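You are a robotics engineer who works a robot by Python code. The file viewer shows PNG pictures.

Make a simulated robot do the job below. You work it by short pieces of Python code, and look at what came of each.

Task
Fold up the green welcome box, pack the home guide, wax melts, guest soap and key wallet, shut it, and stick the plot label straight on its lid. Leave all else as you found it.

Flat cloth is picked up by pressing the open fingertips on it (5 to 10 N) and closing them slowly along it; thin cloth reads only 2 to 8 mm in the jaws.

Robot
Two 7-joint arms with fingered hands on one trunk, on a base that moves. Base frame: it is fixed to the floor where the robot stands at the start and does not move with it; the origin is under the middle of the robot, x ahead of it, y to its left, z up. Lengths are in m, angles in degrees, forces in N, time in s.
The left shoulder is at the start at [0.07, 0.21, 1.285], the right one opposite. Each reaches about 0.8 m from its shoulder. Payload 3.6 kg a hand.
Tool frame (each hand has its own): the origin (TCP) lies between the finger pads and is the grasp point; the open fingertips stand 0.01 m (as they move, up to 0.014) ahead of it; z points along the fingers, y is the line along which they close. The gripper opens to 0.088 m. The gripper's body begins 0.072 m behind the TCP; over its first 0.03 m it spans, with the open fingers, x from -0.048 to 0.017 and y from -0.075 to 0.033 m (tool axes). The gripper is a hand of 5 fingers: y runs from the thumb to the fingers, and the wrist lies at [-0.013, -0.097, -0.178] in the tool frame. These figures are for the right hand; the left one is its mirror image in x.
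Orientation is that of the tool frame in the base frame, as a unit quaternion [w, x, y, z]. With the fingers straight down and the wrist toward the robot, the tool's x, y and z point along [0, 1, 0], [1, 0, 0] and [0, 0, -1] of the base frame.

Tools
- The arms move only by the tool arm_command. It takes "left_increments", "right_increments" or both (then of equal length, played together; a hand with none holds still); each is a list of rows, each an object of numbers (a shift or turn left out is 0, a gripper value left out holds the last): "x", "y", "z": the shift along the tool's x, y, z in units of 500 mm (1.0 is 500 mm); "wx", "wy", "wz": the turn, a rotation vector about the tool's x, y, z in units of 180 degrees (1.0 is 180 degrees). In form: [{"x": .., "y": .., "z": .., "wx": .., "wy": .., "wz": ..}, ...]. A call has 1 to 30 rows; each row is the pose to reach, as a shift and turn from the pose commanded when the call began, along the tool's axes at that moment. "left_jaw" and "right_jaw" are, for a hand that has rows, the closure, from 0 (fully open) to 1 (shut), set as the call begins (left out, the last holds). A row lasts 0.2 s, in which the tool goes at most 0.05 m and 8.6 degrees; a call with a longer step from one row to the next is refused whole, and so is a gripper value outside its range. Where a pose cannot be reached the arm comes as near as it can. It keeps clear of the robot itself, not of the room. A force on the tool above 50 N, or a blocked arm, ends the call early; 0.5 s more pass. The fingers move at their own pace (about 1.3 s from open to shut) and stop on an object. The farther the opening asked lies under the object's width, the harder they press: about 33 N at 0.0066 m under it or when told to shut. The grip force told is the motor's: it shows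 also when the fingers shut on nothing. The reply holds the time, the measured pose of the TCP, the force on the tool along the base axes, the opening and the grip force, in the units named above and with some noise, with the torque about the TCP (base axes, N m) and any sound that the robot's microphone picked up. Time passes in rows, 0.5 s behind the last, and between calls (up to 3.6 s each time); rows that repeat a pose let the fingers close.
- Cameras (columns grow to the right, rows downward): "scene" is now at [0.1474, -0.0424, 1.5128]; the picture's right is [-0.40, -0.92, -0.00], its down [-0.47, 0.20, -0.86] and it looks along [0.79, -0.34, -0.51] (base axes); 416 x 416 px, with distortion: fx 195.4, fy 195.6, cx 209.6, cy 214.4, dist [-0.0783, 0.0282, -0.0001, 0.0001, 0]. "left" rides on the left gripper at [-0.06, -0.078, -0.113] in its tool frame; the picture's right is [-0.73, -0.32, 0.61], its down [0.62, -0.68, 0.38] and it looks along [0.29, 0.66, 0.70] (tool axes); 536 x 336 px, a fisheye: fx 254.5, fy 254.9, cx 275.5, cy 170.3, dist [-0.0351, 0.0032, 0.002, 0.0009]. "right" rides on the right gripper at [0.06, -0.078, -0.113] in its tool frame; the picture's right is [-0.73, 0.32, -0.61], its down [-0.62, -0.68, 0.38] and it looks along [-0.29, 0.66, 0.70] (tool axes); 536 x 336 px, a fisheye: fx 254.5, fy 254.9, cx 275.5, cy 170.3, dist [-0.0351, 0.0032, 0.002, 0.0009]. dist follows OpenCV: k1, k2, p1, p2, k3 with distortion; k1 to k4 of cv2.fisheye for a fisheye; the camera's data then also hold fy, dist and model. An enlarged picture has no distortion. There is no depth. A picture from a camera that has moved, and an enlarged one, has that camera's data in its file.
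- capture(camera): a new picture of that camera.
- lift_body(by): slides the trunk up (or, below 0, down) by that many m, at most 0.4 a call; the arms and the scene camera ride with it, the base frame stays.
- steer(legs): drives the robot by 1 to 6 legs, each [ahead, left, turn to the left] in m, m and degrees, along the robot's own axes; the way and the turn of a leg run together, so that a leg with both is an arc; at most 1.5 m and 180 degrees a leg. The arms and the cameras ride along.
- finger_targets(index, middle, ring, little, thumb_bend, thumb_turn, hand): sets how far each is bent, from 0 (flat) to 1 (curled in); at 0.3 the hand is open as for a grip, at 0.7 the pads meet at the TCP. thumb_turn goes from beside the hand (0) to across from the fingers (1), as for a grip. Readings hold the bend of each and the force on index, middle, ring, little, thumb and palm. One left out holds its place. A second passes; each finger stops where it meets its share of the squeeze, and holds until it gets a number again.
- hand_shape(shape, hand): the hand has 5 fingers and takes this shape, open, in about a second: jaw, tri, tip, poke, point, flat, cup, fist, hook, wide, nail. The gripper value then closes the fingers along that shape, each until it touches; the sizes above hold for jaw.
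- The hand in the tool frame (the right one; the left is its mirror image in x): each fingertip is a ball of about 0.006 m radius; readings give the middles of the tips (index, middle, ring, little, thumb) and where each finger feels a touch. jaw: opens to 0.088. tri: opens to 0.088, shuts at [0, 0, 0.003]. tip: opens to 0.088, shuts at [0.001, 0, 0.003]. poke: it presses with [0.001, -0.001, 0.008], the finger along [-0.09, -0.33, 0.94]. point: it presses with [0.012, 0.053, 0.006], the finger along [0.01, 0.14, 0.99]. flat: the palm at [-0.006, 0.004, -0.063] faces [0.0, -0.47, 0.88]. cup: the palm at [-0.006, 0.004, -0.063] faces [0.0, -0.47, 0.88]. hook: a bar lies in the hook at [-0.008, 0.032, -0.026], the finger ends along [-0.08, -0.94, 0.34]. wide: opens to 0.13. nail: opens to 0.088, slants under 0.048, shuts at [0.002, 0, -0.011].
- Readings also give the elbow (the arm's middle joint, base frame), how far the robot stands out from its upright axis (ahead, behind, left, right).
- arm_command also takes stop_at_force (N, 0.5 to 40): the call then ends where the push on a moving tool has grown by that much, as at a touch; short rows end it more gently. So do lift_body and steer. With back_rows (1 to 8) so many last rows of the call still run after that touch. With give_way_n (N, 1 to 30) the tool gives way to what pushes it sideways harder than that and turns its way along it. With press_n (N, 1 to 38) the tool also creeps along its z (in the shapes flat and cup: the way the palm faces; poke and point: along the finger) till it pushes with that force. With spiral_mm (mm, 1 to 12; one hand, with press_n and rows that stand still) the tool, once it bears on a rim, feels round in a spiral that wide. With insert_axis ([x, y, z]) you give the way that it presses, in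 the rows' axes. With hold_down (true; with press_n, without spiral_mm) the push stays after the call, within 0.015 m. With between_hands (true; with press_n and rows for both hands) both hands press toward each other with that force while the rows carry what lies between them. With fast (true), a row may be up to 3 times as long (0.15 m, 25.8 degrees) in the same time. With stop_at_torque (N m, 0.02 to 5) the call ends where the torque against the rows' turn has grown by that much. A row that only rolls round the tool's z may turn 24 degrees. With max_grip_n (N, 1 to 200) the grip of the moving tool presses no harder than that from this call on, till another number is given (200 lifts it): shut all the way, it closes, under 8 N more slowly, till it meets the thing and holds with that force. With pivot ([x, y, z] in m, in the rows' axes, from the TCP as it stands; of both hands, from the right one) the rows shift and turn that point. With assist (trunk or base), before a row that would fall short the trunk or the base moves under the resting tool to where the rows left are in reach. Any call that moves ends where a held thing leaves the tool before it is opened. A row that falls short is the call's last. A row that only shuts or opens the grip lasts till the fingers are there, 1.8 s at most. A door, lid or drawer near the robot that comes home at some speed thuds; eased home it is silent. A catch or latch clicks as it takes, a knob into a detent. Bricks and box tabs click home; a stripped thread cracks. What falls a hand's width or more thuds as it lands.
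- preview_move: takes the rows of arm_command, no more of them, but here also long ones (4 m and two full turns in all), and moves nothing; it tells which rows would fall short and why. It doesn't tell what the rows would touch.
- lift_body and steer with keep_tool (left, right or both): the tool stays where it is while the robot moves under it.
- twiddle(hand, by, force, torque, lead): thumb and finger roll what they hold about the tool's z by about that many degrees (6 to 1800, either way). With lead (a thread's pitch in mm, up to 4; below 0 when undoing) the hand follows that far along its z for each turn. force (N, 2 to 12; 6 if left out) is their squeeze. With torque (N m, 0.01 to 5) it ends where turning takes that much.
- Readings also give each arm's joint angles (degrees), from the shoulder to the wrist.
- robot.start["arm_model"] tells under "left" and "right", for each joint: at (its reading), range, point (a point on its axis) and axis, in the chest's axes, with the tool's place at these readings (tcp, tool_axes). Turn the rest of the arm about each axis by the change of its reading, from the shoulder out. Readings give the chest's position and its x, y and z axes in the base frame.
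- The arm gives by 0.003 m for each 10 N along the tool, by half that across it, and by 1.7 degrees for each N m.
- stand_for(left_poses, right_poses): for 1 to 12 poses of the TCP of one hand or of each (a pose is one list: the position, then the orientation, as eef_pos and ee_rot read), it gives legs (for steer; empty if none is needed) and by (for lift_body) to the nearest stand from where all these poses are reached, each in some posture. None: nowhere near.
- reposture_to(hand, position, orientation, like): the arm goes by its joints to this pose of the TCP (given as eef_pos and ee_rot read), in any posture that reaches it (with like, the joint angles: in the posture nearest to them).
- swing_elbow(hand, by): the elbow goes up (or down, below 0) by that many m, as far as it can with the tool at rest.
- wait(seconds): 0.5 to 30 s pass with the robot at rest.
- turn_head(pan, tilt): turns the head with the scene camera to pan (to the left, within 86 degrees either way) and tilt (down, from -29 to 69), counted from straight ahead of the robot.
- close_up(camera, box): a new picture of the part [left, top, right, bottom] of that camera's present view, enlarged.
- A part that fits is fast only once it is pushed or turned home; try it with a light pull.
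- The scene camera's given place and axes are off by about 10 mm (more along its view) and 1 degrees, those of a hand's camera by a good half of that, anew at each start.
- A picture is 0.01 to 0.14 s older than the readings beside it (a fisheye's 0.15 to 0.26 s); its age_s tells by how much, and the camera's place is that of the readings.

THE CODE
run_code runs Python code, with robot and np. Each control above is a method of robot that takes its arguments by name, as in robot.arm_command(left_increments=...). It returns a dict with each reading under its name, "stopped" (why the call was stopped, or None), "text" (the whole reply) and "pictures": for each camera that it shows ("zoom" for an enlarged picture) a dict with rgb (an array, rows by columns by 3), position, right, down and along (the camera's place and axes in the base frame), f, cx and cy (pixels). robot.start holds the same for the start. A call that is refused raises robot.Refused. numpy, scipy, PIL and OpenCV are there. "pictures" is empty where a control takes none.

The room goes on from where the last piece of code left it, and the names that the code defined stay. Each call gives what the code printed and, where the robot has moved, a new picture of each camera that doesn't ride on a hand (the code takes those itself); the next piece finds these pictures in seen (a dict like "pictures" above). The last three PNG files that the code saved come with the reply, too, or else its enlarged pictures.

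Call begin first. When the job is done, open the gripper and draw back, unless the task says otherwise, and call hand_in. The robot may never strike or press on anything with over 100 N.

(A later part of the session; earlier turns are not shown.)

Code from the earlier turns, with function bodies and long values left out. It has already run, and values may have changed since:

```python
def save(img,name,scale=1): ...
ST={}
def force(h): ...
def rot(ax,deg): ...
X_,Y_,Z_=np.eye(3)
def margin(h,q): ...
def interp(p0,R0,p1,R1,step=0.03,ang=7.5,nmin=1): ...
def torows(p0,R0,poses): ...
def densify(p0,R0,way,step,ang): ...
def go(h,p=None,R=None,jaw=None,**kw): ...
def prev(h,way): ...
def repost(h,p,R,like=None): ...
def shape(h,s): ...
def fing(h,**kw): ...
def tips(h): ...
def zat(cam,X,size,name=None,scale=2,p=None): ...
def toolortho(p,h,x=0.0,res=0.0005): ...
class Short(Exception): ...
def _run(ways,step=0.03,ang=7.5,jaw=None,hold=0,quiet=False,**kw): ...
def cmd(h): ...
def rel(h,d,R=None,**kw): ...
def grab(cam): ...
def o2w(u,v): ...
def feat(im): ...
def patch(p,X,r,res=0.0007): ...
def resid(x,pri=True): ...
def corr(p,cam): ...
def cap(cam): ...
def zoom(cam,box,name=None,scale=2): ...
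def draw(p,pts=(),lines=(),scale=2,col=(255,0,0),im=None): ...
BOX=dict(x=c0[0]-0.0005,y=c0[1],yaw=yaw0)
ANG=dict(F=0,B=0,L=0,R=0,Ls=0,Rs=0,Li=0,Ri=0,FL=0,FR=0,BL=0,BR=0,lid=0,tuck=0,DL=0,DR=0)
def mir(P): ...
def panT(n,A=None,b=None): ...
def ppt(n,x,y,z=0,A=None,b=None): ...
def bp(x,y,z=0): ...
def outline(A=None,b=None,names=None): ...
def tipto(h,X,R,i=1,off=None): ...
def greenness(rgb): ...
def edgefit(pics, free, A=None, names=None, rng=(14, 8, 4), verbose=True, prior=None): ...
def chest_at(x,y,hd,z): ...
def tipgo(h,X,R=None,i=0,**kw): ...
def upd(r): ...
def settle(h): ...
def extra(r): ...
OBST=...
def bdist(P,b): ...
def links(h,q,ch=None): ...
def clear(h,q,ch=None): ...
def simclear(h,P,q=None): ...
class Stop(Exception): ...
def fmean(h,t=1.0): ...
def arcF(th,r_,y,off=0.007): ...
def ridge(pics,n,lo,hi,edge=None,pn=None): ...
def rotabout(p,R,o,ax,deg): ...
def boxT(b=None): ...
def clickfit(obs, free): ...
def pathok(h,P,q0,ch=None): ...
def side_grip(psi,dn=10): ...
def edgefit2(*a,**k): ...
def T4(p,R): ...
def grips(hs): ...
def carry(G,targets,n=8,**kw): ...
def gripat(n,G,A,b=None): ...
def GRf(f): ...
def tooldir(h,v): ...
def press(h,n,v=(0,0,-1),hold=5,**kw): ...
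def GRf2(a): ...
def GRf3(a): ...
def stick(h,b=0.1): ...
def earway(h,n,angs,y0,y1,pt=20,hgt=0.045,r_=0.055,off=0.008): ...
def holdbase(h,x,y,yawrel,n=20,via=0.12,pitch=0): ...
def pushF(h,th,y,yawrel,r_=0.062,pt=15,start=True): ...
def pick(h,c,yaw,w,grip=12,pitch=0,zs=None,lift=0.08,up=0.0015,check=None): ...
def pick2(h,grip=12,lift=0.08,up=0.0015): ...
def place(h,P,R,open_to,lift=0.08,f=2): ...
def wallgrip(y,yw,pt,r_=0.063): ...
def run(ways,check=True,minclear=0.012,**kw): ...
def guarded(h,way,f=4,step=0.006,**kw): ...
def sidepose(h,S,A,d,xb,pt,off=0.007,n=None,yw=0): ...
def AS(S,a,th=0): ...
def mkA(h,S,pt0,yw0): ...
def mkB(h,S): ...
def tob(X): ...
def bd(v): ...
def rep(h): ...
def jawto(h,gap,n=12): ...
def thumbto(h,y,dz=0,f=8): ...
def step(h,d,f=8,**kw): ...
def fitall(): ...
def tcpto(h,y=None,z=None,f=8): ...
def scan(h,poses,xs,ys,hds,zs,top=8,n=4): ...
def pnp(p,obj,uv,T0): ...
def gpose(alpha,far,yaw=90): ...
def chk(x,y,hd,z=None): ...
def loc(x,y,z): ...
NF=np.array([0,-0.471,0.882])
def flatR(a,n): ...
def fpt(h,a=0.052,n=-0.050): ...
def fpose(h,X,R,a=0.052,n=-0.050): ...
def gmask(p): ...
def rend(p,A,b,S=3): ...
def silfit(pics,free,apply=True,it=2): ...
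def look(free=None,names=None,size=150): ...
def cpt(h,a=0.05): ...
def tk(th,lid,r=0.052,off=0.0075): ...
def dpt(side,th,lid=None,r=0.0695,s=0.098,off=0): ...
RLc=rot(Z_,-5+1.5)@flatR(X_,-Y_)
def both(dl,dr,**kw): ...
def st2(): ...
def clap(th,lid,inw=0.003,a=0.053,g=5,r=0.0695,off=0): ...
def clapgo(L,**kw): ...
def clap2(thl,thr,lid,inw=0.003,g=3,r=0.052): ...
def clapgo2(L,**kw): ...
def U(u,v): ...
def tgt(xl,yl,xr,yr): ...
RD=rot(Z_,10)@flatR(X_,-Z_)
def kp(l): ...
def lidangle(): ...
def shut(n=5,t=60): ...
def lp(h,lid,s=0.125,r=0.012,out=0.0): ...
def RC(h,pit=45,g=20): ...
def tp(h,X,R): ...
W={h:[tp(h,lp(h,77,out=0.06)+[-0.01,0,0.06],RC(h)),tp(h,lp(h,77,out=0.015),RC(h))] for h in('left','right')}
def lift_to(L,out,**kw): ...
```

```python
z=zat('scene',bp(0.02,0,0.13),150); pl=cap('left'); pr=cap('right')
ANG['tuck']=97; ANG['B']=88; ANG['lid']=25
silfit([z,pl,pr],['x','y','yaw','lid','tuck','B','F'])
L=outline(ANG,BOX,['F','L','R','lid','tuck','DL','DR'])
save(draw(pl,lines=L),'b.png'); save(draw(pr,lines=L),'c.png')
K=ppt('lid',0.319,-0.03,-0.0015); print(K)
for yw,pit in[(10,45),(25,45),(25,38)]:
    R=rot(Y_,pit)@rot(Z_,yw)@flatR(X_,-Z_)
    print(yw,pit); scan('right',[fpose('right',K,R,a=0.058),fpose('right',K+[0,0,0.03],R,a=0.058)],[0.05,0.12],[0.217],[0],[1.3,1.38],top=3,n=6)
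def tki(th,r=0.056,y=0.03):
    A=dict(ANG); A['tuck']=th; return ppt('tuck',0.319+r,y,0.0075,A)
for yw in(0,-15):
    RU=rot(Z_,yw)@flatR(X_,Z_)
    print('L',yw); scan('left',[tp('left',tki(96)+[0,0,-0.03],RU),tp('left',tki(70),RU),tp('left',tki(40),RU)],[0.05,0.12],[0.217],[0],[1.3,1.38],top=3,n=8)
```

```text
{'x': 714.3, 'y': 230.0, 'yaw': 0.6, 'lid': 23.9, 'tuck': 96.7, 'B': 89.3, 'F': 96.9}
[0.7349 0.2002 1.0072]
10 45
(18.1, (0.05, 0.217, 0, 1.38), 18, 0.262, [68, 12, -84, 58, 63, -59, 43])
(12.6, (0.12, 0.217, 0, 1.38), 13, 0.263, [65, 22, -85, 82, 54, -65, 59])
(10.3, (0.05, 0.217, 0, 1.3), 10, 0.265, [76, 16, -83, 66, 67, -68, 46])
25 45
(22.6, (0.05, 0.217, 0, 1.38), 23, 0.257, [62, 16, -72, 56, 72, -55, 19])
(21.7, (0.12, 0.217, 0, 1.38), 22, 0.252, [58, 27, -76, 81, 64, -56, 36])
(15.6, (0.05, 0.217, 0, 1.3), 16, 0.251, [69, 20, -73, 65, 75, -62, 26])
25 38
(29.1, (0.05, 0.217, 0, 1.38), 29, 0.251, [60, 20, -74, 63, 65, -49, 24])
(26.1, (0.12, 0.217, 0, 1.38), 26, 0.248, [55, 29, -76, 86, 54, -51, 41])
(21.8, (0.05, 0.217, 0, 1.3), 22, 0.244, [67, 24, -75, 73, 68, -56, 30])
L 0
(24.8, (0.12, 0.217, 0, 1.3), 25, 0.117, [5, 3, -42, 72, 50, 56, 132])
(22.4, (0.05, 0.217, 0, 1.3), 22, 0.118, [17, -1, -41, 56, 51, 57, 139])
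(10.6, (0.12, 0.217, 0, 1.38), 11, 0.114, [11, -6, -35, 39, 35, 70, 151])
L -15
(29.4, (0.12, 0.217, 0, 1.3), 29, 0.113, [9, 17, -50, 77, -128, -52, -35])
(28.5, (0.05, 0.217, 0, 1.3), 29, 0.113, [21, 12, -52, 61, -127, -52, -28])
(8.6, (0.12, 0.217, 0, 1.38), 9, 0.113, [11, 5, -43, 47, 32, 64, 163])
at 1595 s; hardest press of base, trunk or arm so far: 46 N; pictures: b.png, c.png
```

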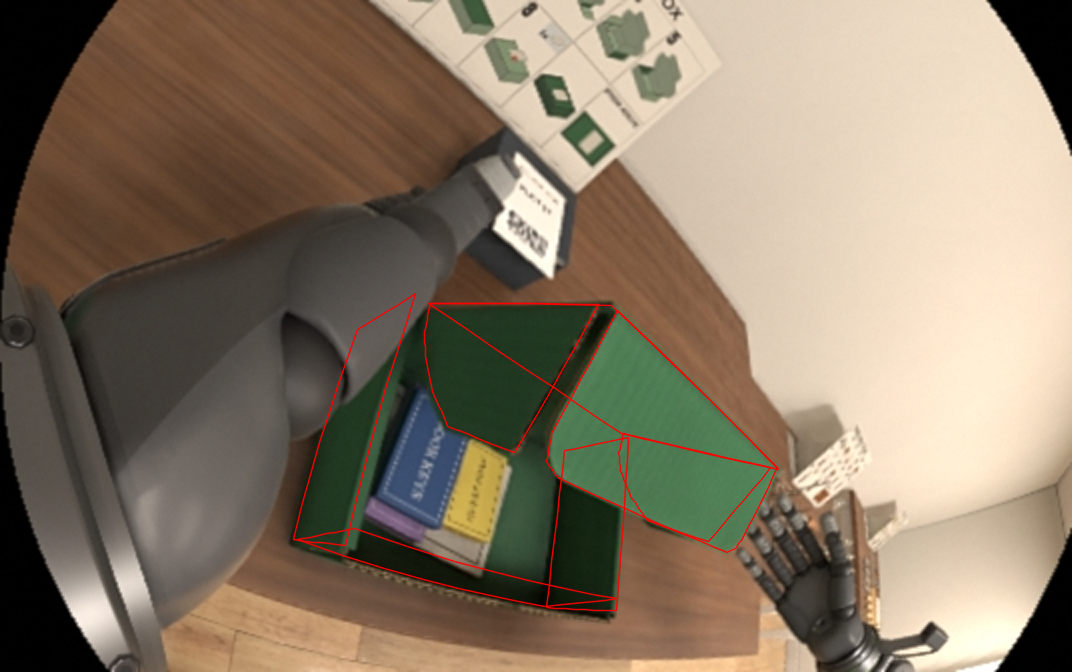

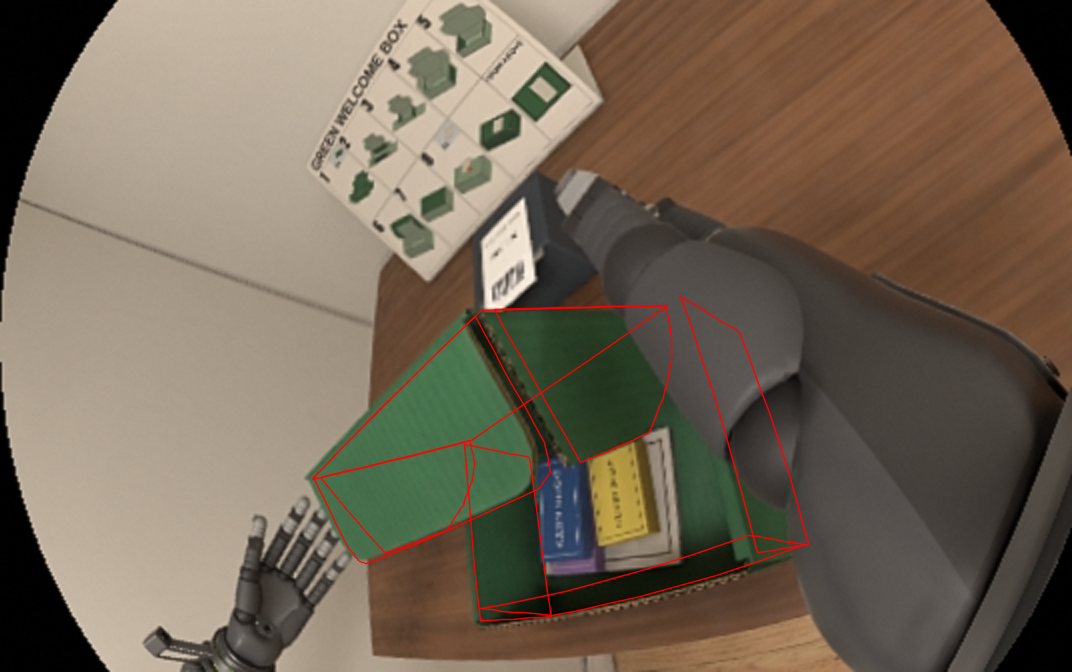

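```python
ANG['F']=84; BOX['x']=0.712; ANG['tuck']=96; ANG['lid']=23
OBST['box']=([0.62,0.10,0.78],[0.80,0.36,0.86]); OBST['lid']=([0.67,0.113,0.86],[0.80,0.347,1.01])
K=ppt('lid',0.319,-0.02,-0.0015); print(K)
RH=rot(Y_,38)@rot(Z_,25)@flatR(X_,-Z_); RU=rot(Z_,-15)@flatR(X_,Z_)
run({'left':[fpose('left',[0.64,0.44,0.95],RLc),tp('left',[0.61,0.38,0.935],flatR([1,-0.2,0],[0,-0.6,0.8])),tp('left',[0.62,0.25,0.93],RU)]},step=0.02,minclear=0.005)
run({'right':[fpose('right',[0.71,0.04,1.05],flatR([0.8,0.35,-0.45],[-0.2,0.7,-0.6])),fpose('right',K+[0,0,0.05],RH,a=0.054)]},step=0.02,minclear=0.005)
OBST.pop('lid'); OBST.pop('box')
run({'right':[fpose('right',K+[0,0,0.012],RH,a=0.054)]},step=0.008)
rel('right',[0,0,-0.022],step=0.002,stop_at_force=1.5); print(ST.get('right_touch'))
look(['lid'])
```

```text
[0.7348 0.2103 1.0081]
left at [0.5545 0.2803 0.9834] err [ 0.4  3.3 -2.6] ang 1.1 F [0.9 0.  0.2] gap 0.0002 q [-4, -10, -8, 72, 163, -45, 5] ff [0.1, 0.0, 0.0, 0.1, 0.1, 0.1] 
right at [0.6599 0.1963 1.0492] err [-2.5  0.7 -1.9] ang 0.2 F [-0.3  0.   0.1] gap 0.0807 q [69, 22, -70, 76, 66, -63, 33] ff [0.1, 0.1, 0.1, 0.0, 0.0, 0.0] 
right at [0.6623 0.1962 1.0121] err [-0.1  0.6 -1. ] ang 0.4 F [ 0.7 -0.2 -0.3] gap 0.0807 q [66, 21, -70, 73, 64, -59, 31] ff [0.0, 0.0, 0.1, 0.0, 0.0, 0.0] 
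right at [0.6619 0.1966 0.9897] err [-0.4  0.3 -0.4] ang 0.2 F [-0.2  0.1  0.9] gap 0.0807 q [65, 21, -72, 71, 64, -56, 30] ff [0.0, 0.1, 0.0, 0.0, 0.0, 0.1] 
None
{'lid': 25.3}
at 1607 s; hardest press of base, trunk or arm so far: 46 N; pictures: scene, a.png, b.png, c.png
```

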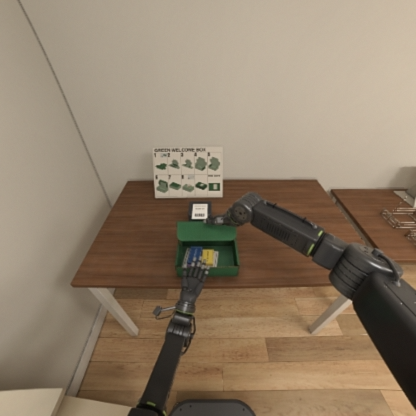

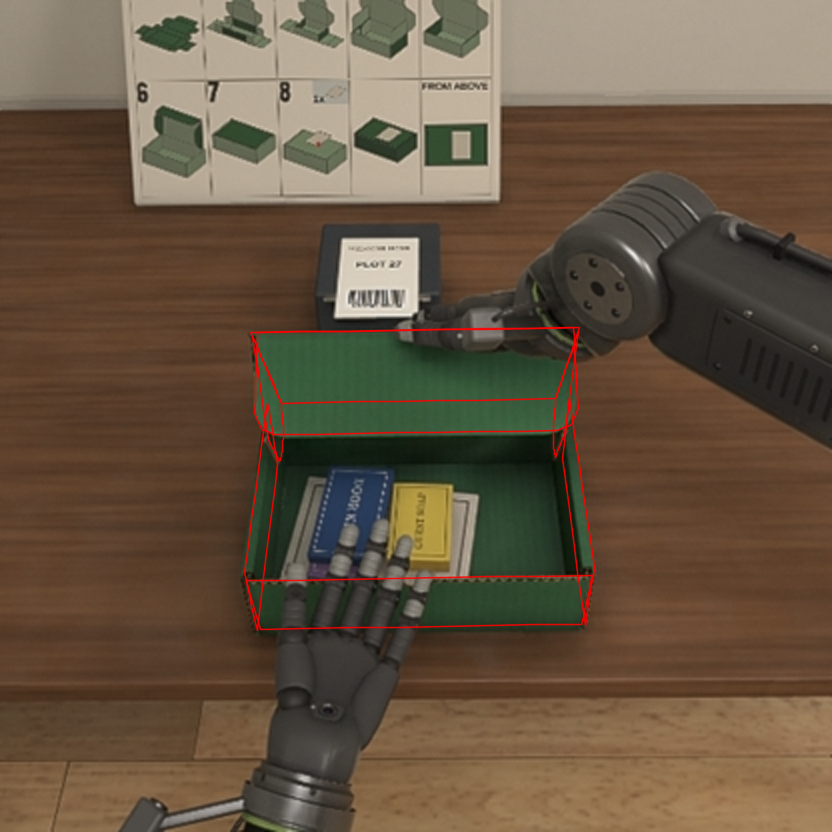

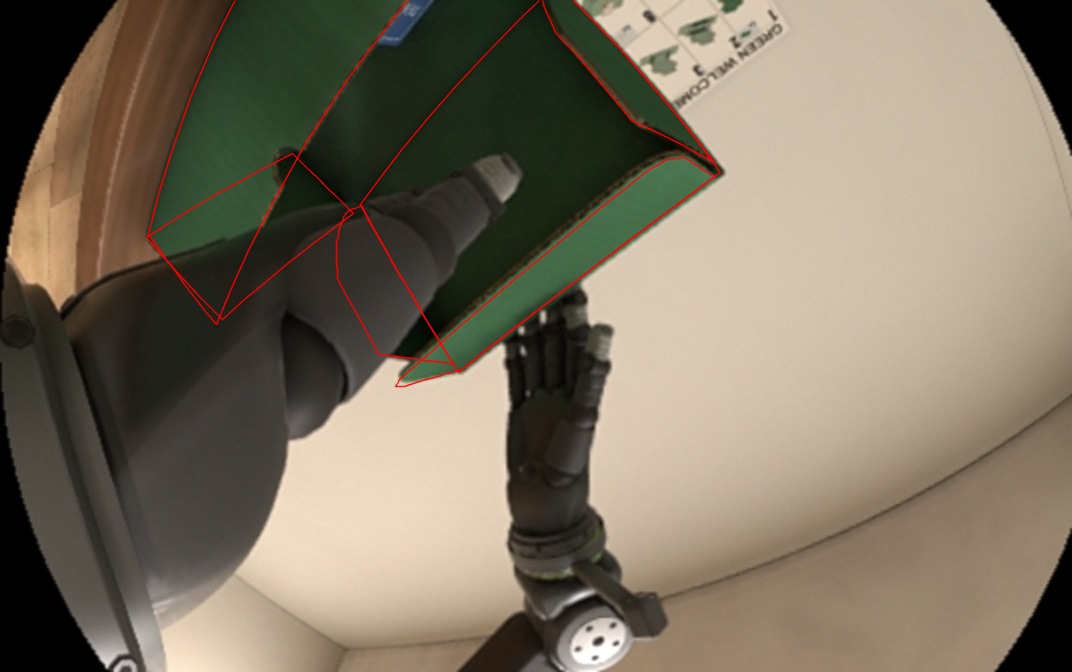

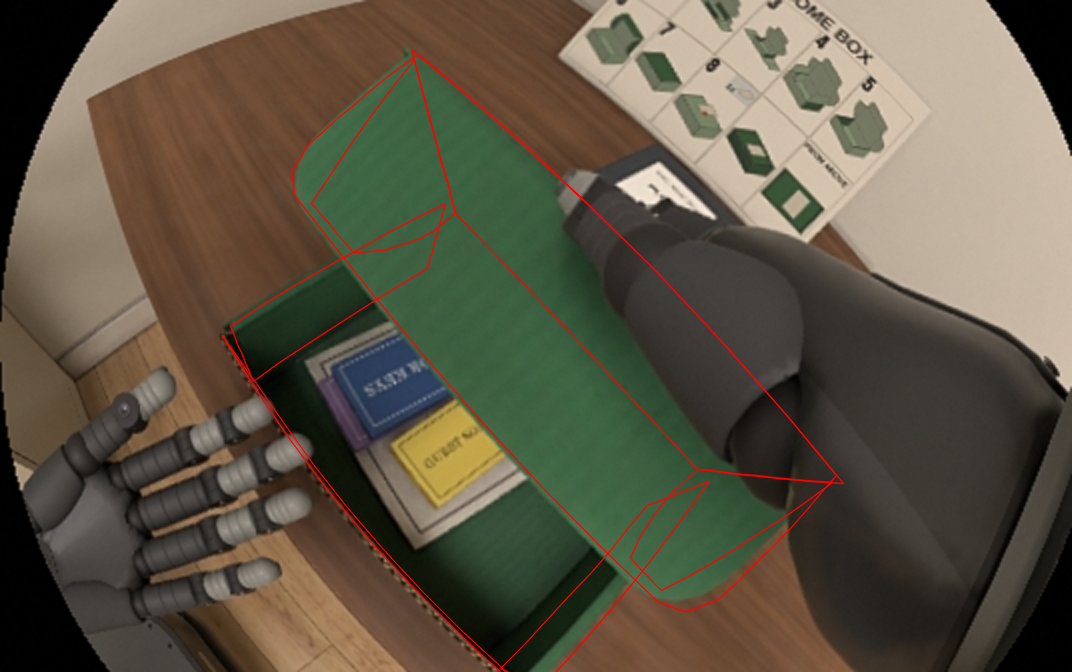

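```python
h='left'
ANG['tuck']=98; ANG['lid']=25
way=[tp(h,tki(98,y=0.01)+[0,0,-0.03],RU),tp(h,tki(98,y=0.01)+[0,0,-0.010],RU),tp(h,tki(84,y=0.01)+[0,0,-0.003],RU),tp(h,tki(70,y=0.01),RU),tp(h,tki(58,y=0.01),RU)]
run({h:way[:2]},step=0.008,minclear=0)
run({h:way[2:]},step=0.003,minclear=0,hold=1); print(ST.get('left_touch'),ST['right_finger forces'],force('right'),ST.get('right_touch'))
ANG['tuck']=64
look(['x','lid','tuck'])
```

```text
Traceback (most recent call last):
  File "code200", line 4, in <module>
    run({h:way[:2]},step=0.008,minclear=0)
    ~~~^^^^^^^^^^^^^^^^^^^^^^^^^^^^^^^^^^^
  File "code66", line 8, in run
    if 'every row is in reach' not in t: raise Short(t.split('\n')[0])
                                         ^^^^^^^^^^^^^^^^^^^^^^^^^^^^^
Short: left hand would fall short: row 3, 4, 5, 6, 7, 8, 9, 10, 11, 12 (row 3: the arm would meet the robot's body; short by 0.008 m and 0.0 degrees; another posture of the arm reaches the last pose; with assist the robot looks for a place from which the rows are in reach)
at 1607 s; hardest press of base, trunk or arm so far: 46 N; pictures: scene
```

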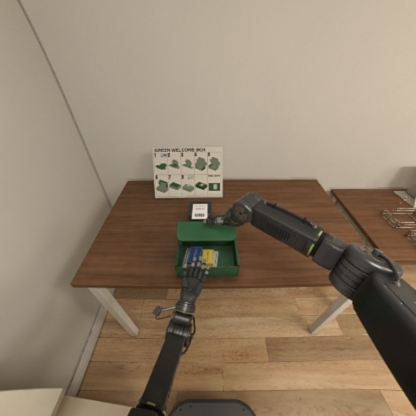

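```python
h='left'
RU=rot(X_,22)@rot(Z_,-12)@flatR(X_,Z_); print(RU@NF)
ti=np.array(ST['left_fingertips'][0])
def ip(X): return (np.array(X)-RU@ti,RU)
yy=0.045
way=[ip(tki(98,y=yy)+[-0.04,0,-0.035]),ip(tki(98,y=yy)+[0,0,-0.03]),ip(tki(98,y=yy)+[0,0,-0.010]),ip(tki(84,y=yy)+[0,0,-0.003]),ip(tki(70,y=yy)),ip(tki(58,y=yy))]
run({h:way[:3]},step=0.008,ang=4,minclear=0)
run({h:way[3:]},step=0.003,minclear=0,hold=1); print(ST.get('left_touch'),ST['right_finger forces'],force('right'),ST.get('right_touch'))
ANG['tuck']=64
look(['x','lid','tuck'])
```

```text
[-0.     -0.3746  0.9271]
left at [0.6196 0.2593 1.0121] err [-1.5  2.9 -0.6] ang 1.1 F [-0.1  0.2  0. ] gap 0.0002 q [6, -5, -13, 73, 163, -30, -10] ff [0.0, 0.0, 0.1, 0.0, 0.0, 0.0] 
left at [0.6091 0.2554 1.0574] err [ 1.1 -0.9 -1.7] ang 0.4 F [-0.4  1.  -1.5] gap 0.0002 q [2, -4, -15, 86, 161, -21, -7] ff [1.5, 0.0, 0.0, 0.0, 0.1, 0.0] 
[[-0.0117, 0.0789, -0.0168], None, None, None, None] [0.5, 0.1, 0.3, 0.2, 0.1, 0.1] [ 0.1876 -0.3672  1.2   ] [[0.0092, 0.0701, -0.0256], None, None, [-0.0445, 0.0485, -0.038], None]
{'x': 711.1, 'lid': 24.4, 'tuck': 64.7}
at 1615 s; hardest press of base, trunk or arm so far: 46 N; pictures: scene, a.png, b.png, c.png
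```

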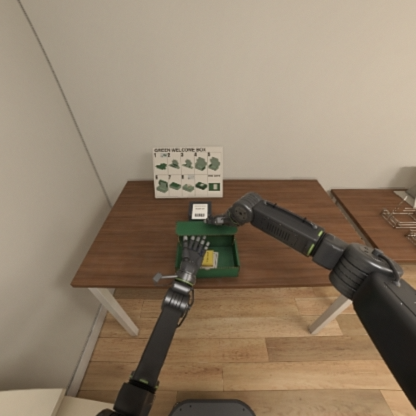

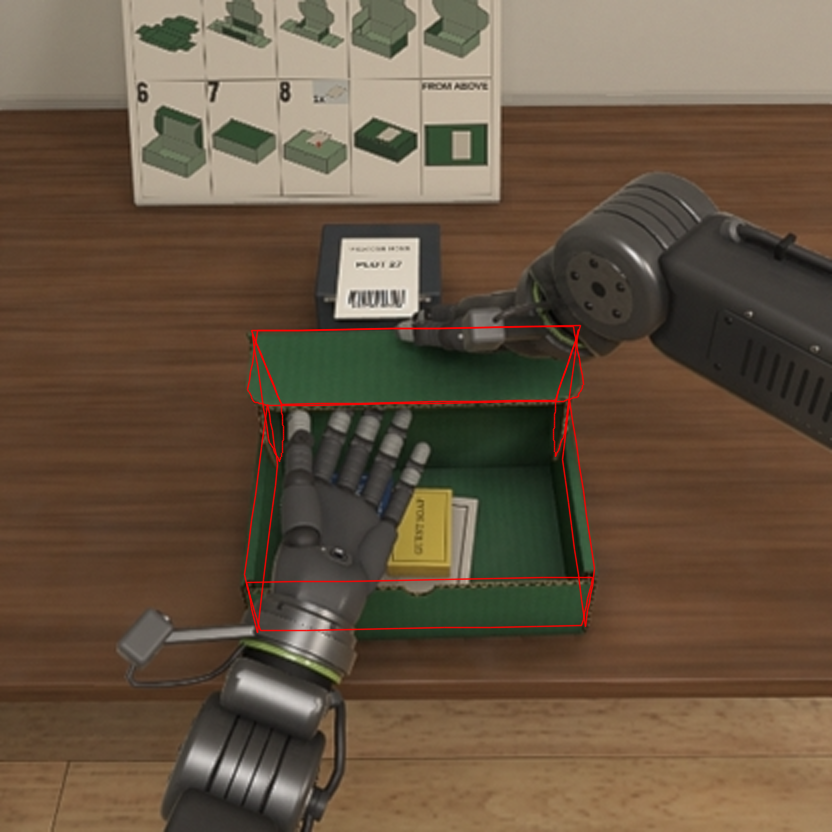

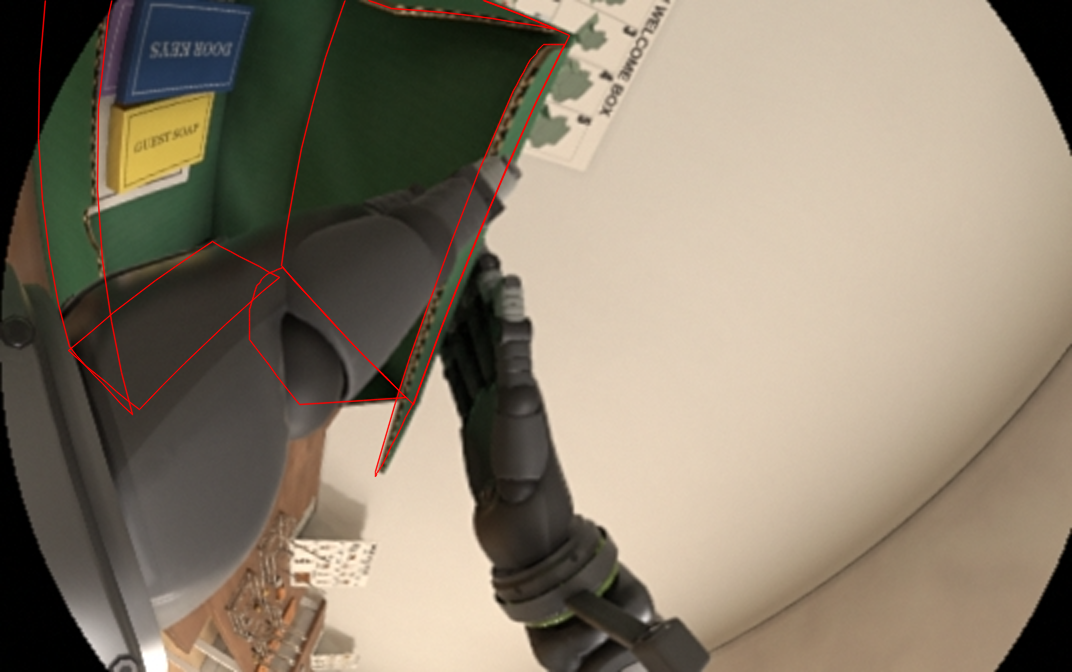

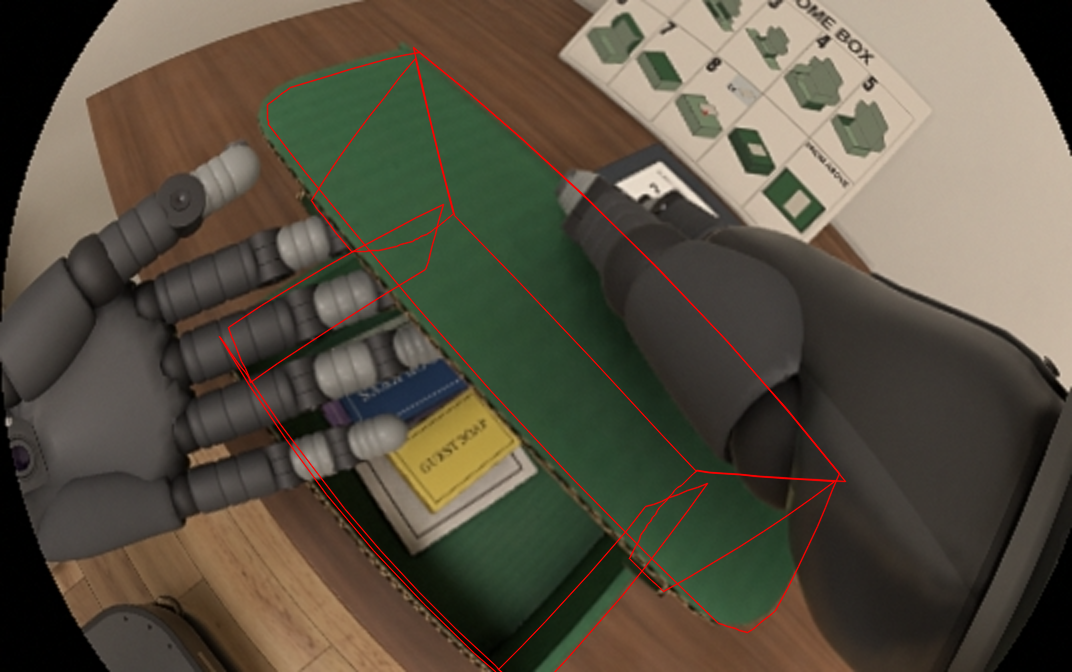

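```python
h='left'
run({h:[ip(tki(48,y=yy))]},step=0.003,minclear=0,hold=3)
ANG['tuck']=55; silfit([cap('left'),cap('right'),zat('scene',bp(0.02,0,0.13),150)],['lid','tuck'])
run({h:[ip(tki(70,y=yy)),ip(tki(95,y=yy)+[-0.005,0,-0.015])]},step=0.005,minclear=0,hold=3)
ANG['tuck']=72
look(['lid','tuck'])
```

```text
left at [0.6105 0.2569 1.0678] err [ 1.   0.6 -2.2] ang 0.3 F [ 0.6  0.4 -0.9] gap 0.0807 q [2, -3, -15, 88, 162, -18, -7] ff [1.5, 0.0, 0.1, 0.0, 0.1, 0.1] 
{'lid': 24.1, 'tuck': 56.4}
left at [0.6159 0.2574 1.0125] err [0.6 0.9 0.6] ang 0.5 F [ 0.4 -0.7 -0.1] gap 0.0001 q [5, -6, -12, 73, 164, -30, -11] ff [0.0, 0.1, 0.0, 0.0, 0.1, 0.1] 
{'lid': 27.4, 'tuck': 66.7}
at 1620 s; hardest press of base, trunk or arm so far: 46 N; pictures: scene, a.png, b.png, c.png
```

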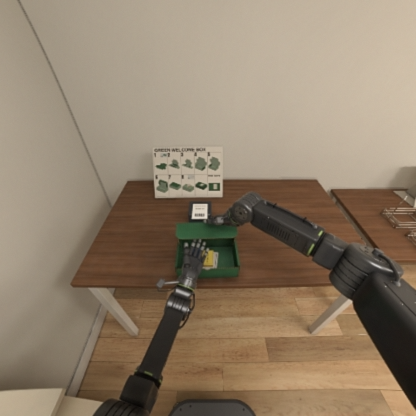

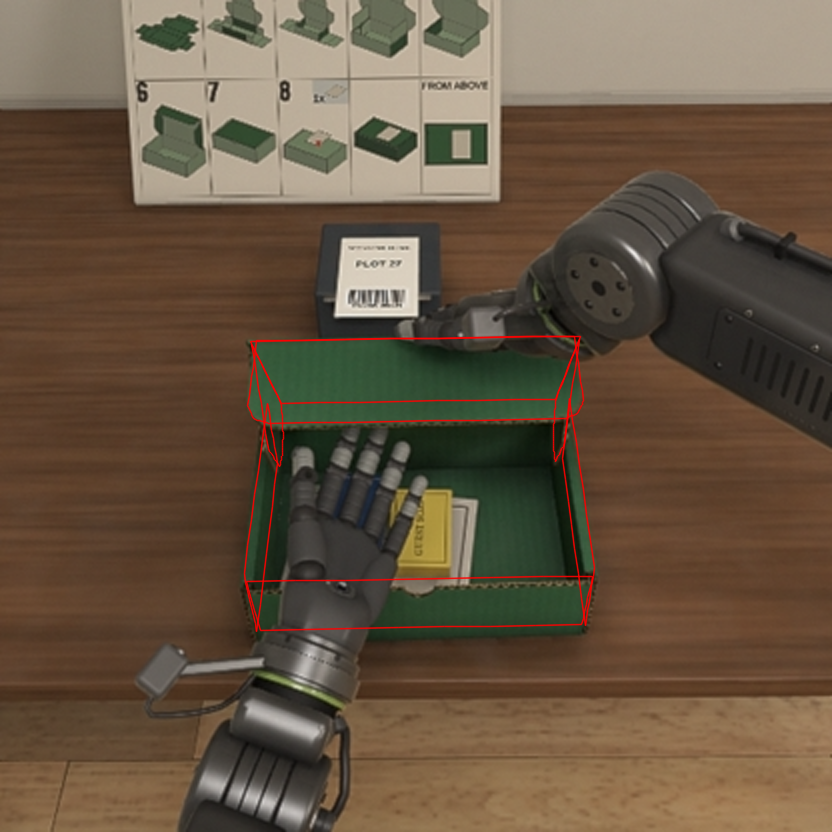

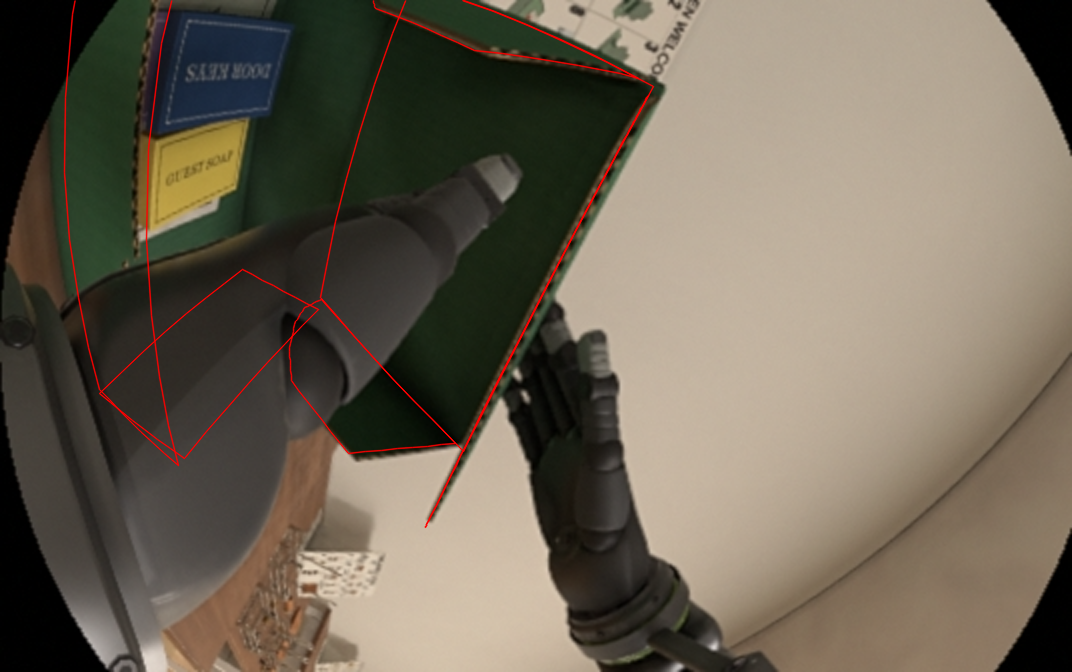

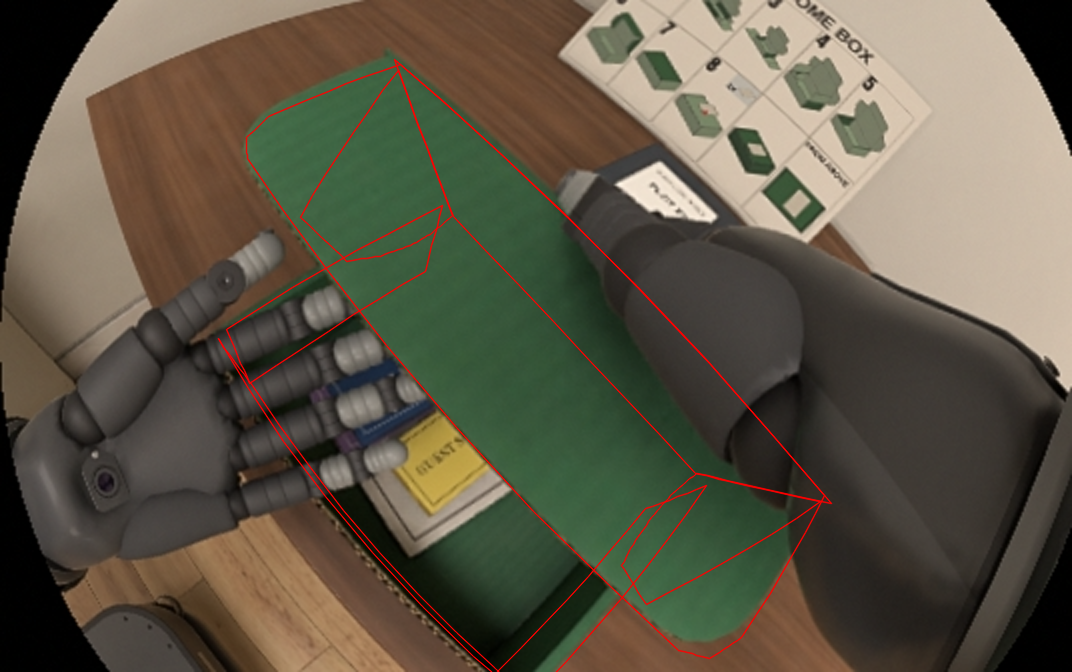

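```python
z=zat('scene',bp(0.02,0,0.13),150); silfit([z,cap('left'),cap('right')],['x','y','yaw','lid','tuck'])
h='left'
RT=rot(Z_,-22)@rot(Y_,8)@flatR(X_,-Z_)
run({h:[ip([0.60,0.30,0.95]),tp(h,[0.56,0.36,0.94],rot(Z_,-12)@flatR(X_,-Y_)),tp(h,[0.55,0.32,0.93],RT)]},step=0.02,minclear=0.003)
h='right'
def rl(l,s=0.142,y=-0.035):
    A=dict(ANG); A['lid']=l; return ppt('lid',0.159+s,y,-0.0075,A)
def kpy(l,y=-0.03):
    A=dict(ANG); A['lid']=l; return ppt('lid',0.319,y,-0.0015,A)
way=[fpose(h,kpy(l)+[0,0,-0.002],RH,a=0.052) for l in(27,33,39,45,51)]+[tp(h,rl(57)+[0,0,-0.002],RH)]
guarded(h,way,f=6,step=0.003,minclear=0); print(ST.get('right_touch'))
ANG['lid']=56
look(['x','lid','tuck','B'])
```

```text
{'x': 710.7, 'y': 233.1, 'yaw': 0.7, 'lid': 27.4, 'tuck': 66.6}
left at [0.4747 0.3389 0.8859] err [ 0.1 -1.9  1.5] ang 0.1 F [ 0.5 -0.5 -0.6] gap 0.0001 q [39, 54, -92, 118, 156, 48, -90] ff [0.0, 0.0, 0.1, 0.0, 0.1, 0.0] 
right at [0.5901 0.1763 0.9413] err [-1.   0.3  1.2] ang 0.2 F [-0.1  0.6  1. ] gap 0.0808 q [56, 31, -74, 89, 54, -54, 41] ff [0.1, 0.0, 0.8, 0.0, 0.1, 0.1] 
[None, None, [-0.027, 0.0797, -0.015], None, None]
{'x': 704.0, 'lid': 53.3, 'tuck': 73.8, 'B': 91.5}
at 1636 s; hardest press of base, trunk or arm so far: 46 N; pictures: scene, a.png, b.png, c.png
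```

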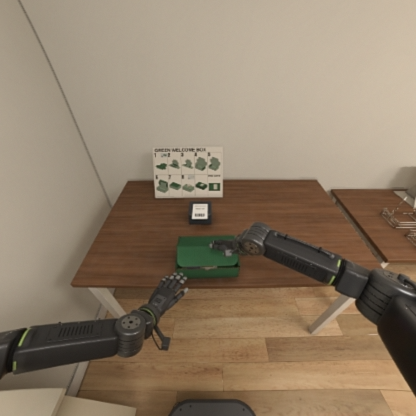

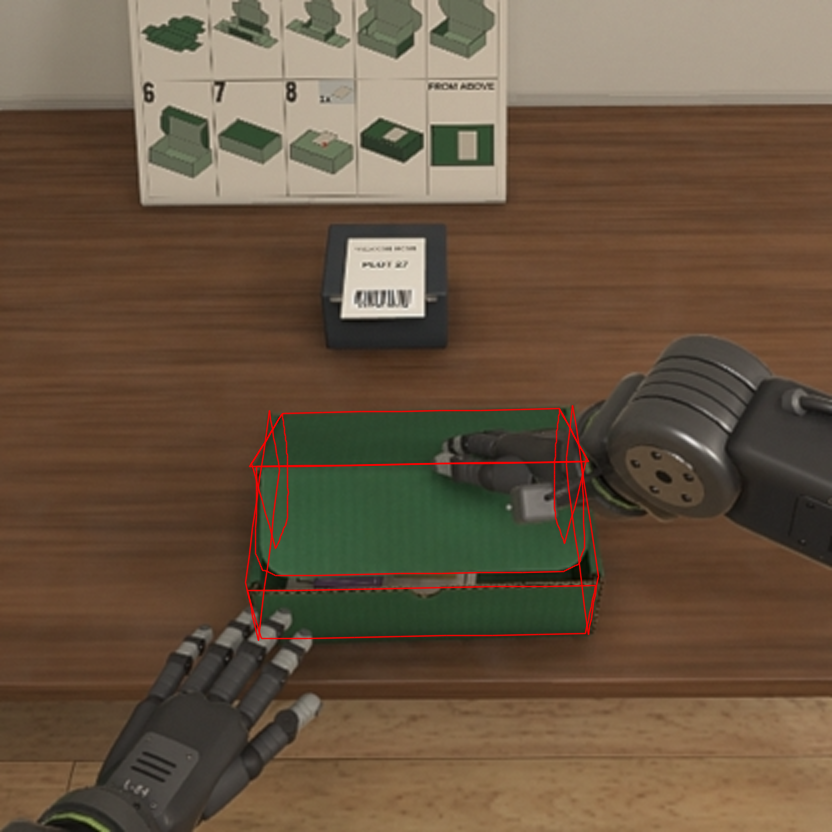

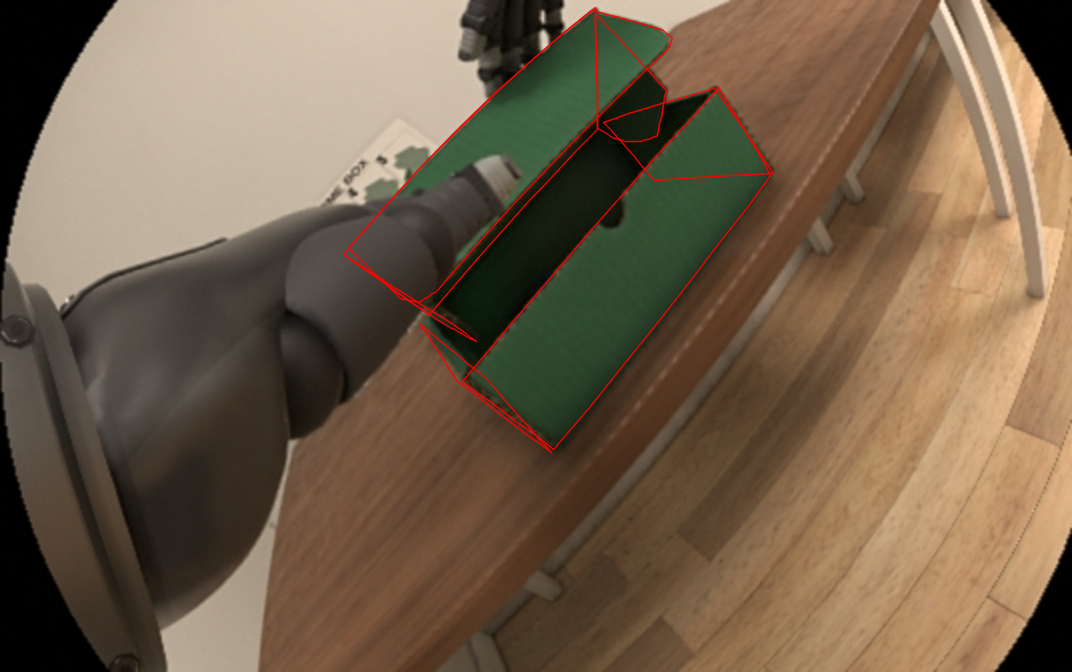

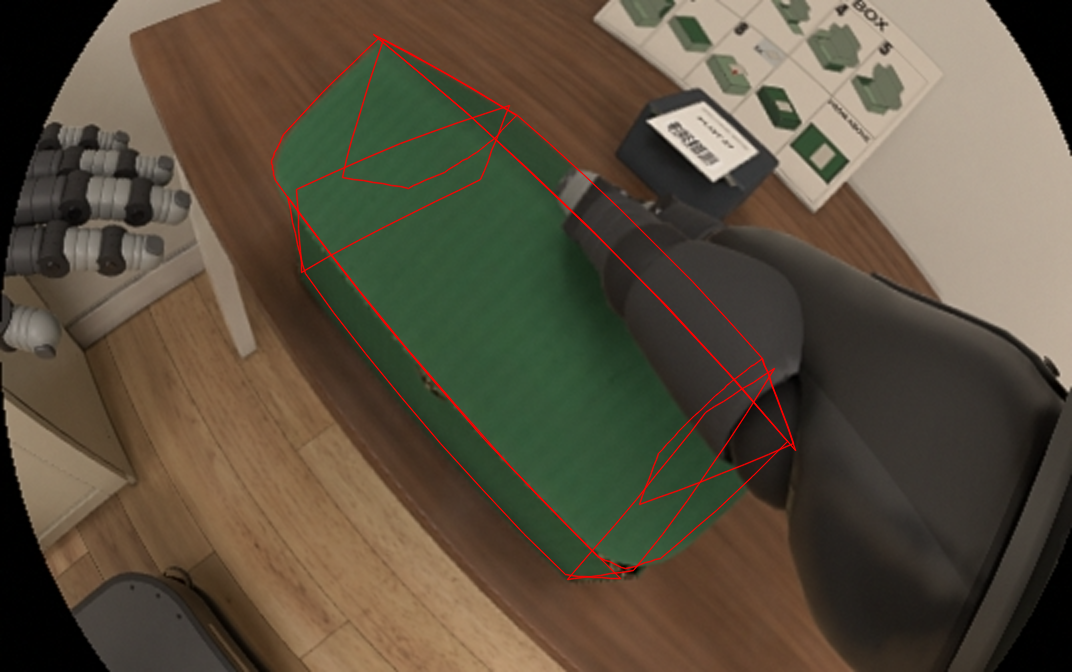

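```python
BOX['x']=0.706; BOX['y']=0.232; ANG['B']=90; ANG['lid']=55
def tko(th,l,r=0.053,y=0.03,B=90):
    A=dict(ANG); A['tuck']=th; A['lid']=l; A['B']=B; return ppt('tuck',0.319+r,y,-0.0075,A)
rel('right',[0.006,0,-0.003],step=0.003,minclear=0)
h='left'
run({h:[tp(h,tko(55,55)+[-0.01,0,0.005],RT),tp(h,tko(66,55),RT)]},step=0.01,minclear=0)
run({h:[tp(h,tko(th,55),RT) for th in(75,84,92,99)]},step=0.003,minclear=0,hold=1); print(ST.get('left_touch'),ST['right_finger forces'])
ANG['tuck']=95
look(['x','lid','tuck','B'])
print(tob(ppt('tuck',0.391,0,-0.0015)),tob(ppt('F',-0.16,0,0.0015)))
```

```text
right at [0.5972 0.1754 0.9364] err [ 1.  -0.9 -1.9] ang 0.2 F [0.2 0.4 0.6] gap 0.0001 q [56, 30, -74, 87, 55, -53, 39] ff [0.0, 0.4, 0.3, 0.1, 0.0, 0.0] 
Traceback (most recent call last):
  File "code204", line 6, in <module>
    run({h:[tp(h,tko(55,55)+[-0.01,0,0.005],RT),tp(h,tko(66,55),RT)]},step=0.01,minclear=0)
    ~~~^^^^^^^^^^^^^^^^^^^^^^^^^^^^^^^^^^^^^^^^^^^^^^^^^^^^^^^^^^^^^^^^^^^^^^^^^^^^^^^^^^^^
  File "code66", line 8, in run
    if 'every row is in reach' not in t: raise Short(t.split('\n')[0])
                                         ^^^^^^^^^^^^^^^^^^^^^^^^^^^^^
Short: left hand would fall short: row 8, 9 (row 8: joint 5 at its end (1 is at the shoulder); short by 0.007 m and 0.0 degrees; another posture of the arm reaches the last pose; with assist the robot looks for a place from which the rows are in reach)
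at 1637 s; hardest press of base, trunk or arm so far: 46 N; pictures: scene
```

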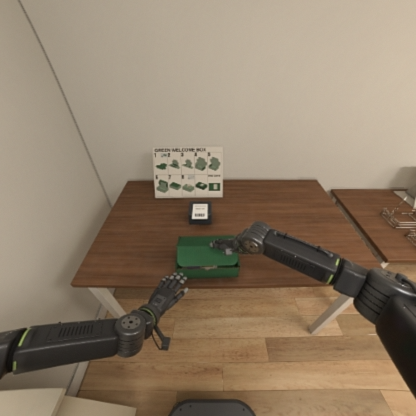

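```python
h='left'
def prev(h,way,step=0.02):
    P=densify(*cmd(h),way,step,7.5); idx=np.unique(np.linspace(0,len(P)-1,min(len(P),24)).round().astype(int))
    return robot.preview_move(**{h+'_increments':torows(*cmd(h),[P[i] for i in idx])})['text'].split('\n')[0][:130]
for yw,pit,ro in[(-22,20,0),(-22,30,0),(-10,8,0),(-10,20,0),(-22,8,-20),(-22,8,20),(0,15,0)]:
    R=rot(Z_,yw)@rot(Y_,pit)@rot(X_,ro)@flatR(X_,-Z_)
    print(yw,pit,ro,prev(h,[tp(h,tko(55,55)+[-0.01,0,0.005],R),tp(h,tko(80,55),R),tp(h,tko(99,55),R),tp(h,tko(99,67),R)]))
```

```text
-22 20 0 left hand would fall short: row 2, 3, 4, 5, 6, 7, 8, 9 (row 2: joint 5 at its end (1 is at the shoulder); short by 0.017 m and 3.0
-22 30 0 left hand would fall short: row 1, 2, 3, 4, 5, 6, 7, 8, 9 (row 1: joint 5 at its end (1 is at the shoulder); short by 0.008 m and 
-10 8 0 every row is in reach
-10 20 0 left hand would fall short: row 2, 3, 4, 5, 6, 7, 8, 9, 10 (row 2: joint 5 at its end (1 is at the shoulder); short by 0.016 m and
-22 8 -20 every row is in reach
-22 8 20 every row is in reach
0 15 0 left hand would fall short: row 2, 3, 4 (row 2: joint 5 at its end (1 is at the shoulder); short by 0.008 m and 2.0 degrees; anoth
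at 1637 s; hardest press of base, trunk or arm so far: 46 N; pictures: scene
```

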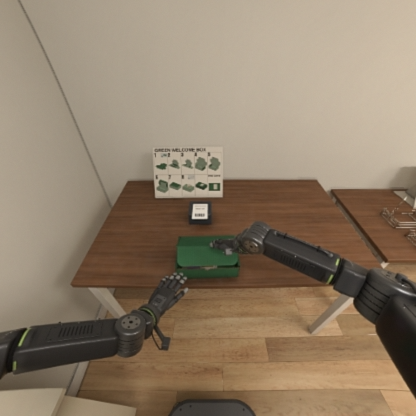

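```python
h='left'
RT=rot(Z_,-12)@flatR(X_,-Z_)
run({h:[tp(h,tko(55,55)+[-0.01,0,0.005],RT),tp(h,tko(66,55),RT)]},step=0.01,minclear=0)
run({h:[tp(h,tko(th,55),RT) for th in(75,84,92,99)]},step=0.003,minclear=0,hold=1); print(ST.get('left_touch'),ST['right_finger forces'])
ANG['tuck']=95
look(['x','lid','tuck','B'])
print(tob(ppt('tuck',0.391,0,-0.0015)),tob(ppt('F',-0.16,0,0.0015)))
```

```text
left at [0.5332 0.2658 0.8748] err [-2.2 -0.9  0.4] ang 0.3 F [-0.  -0.1  0.1] gap 0.0001 q [36, 34, -88, 103, 149, 61, -86] ff [0.1, 0.0, 0.0, 0.0, 0.0, 0.1] 
left at [0.5568 0.2662 0.8508] err [ 2.1 -0.7 -0.1] ang 0.4 F [-1.3 -0.8  0.6] gap 0.0001 q [37, 31, -87, 94, 147, 55, -82] ff [0.1, 2.0, 0.0, 0.0, 0.1, 0.0] 
[None, [0.0103, 0.094, -0.0144], None, None, None] [0.1, 0.5, 0.0, 0.0, 0.0, 0.0]
{'x': 704.1, 'lid': 53.2, 'tuck': 106.0, 'B': 92.3}
[-0.0783 -0.      0.1007] [-0.0878  0.      0.0787]
at 1643 s; hardest press of base, trunk or arm so far: 46 N; pictures: scene, a.png, b.png, c.png
```

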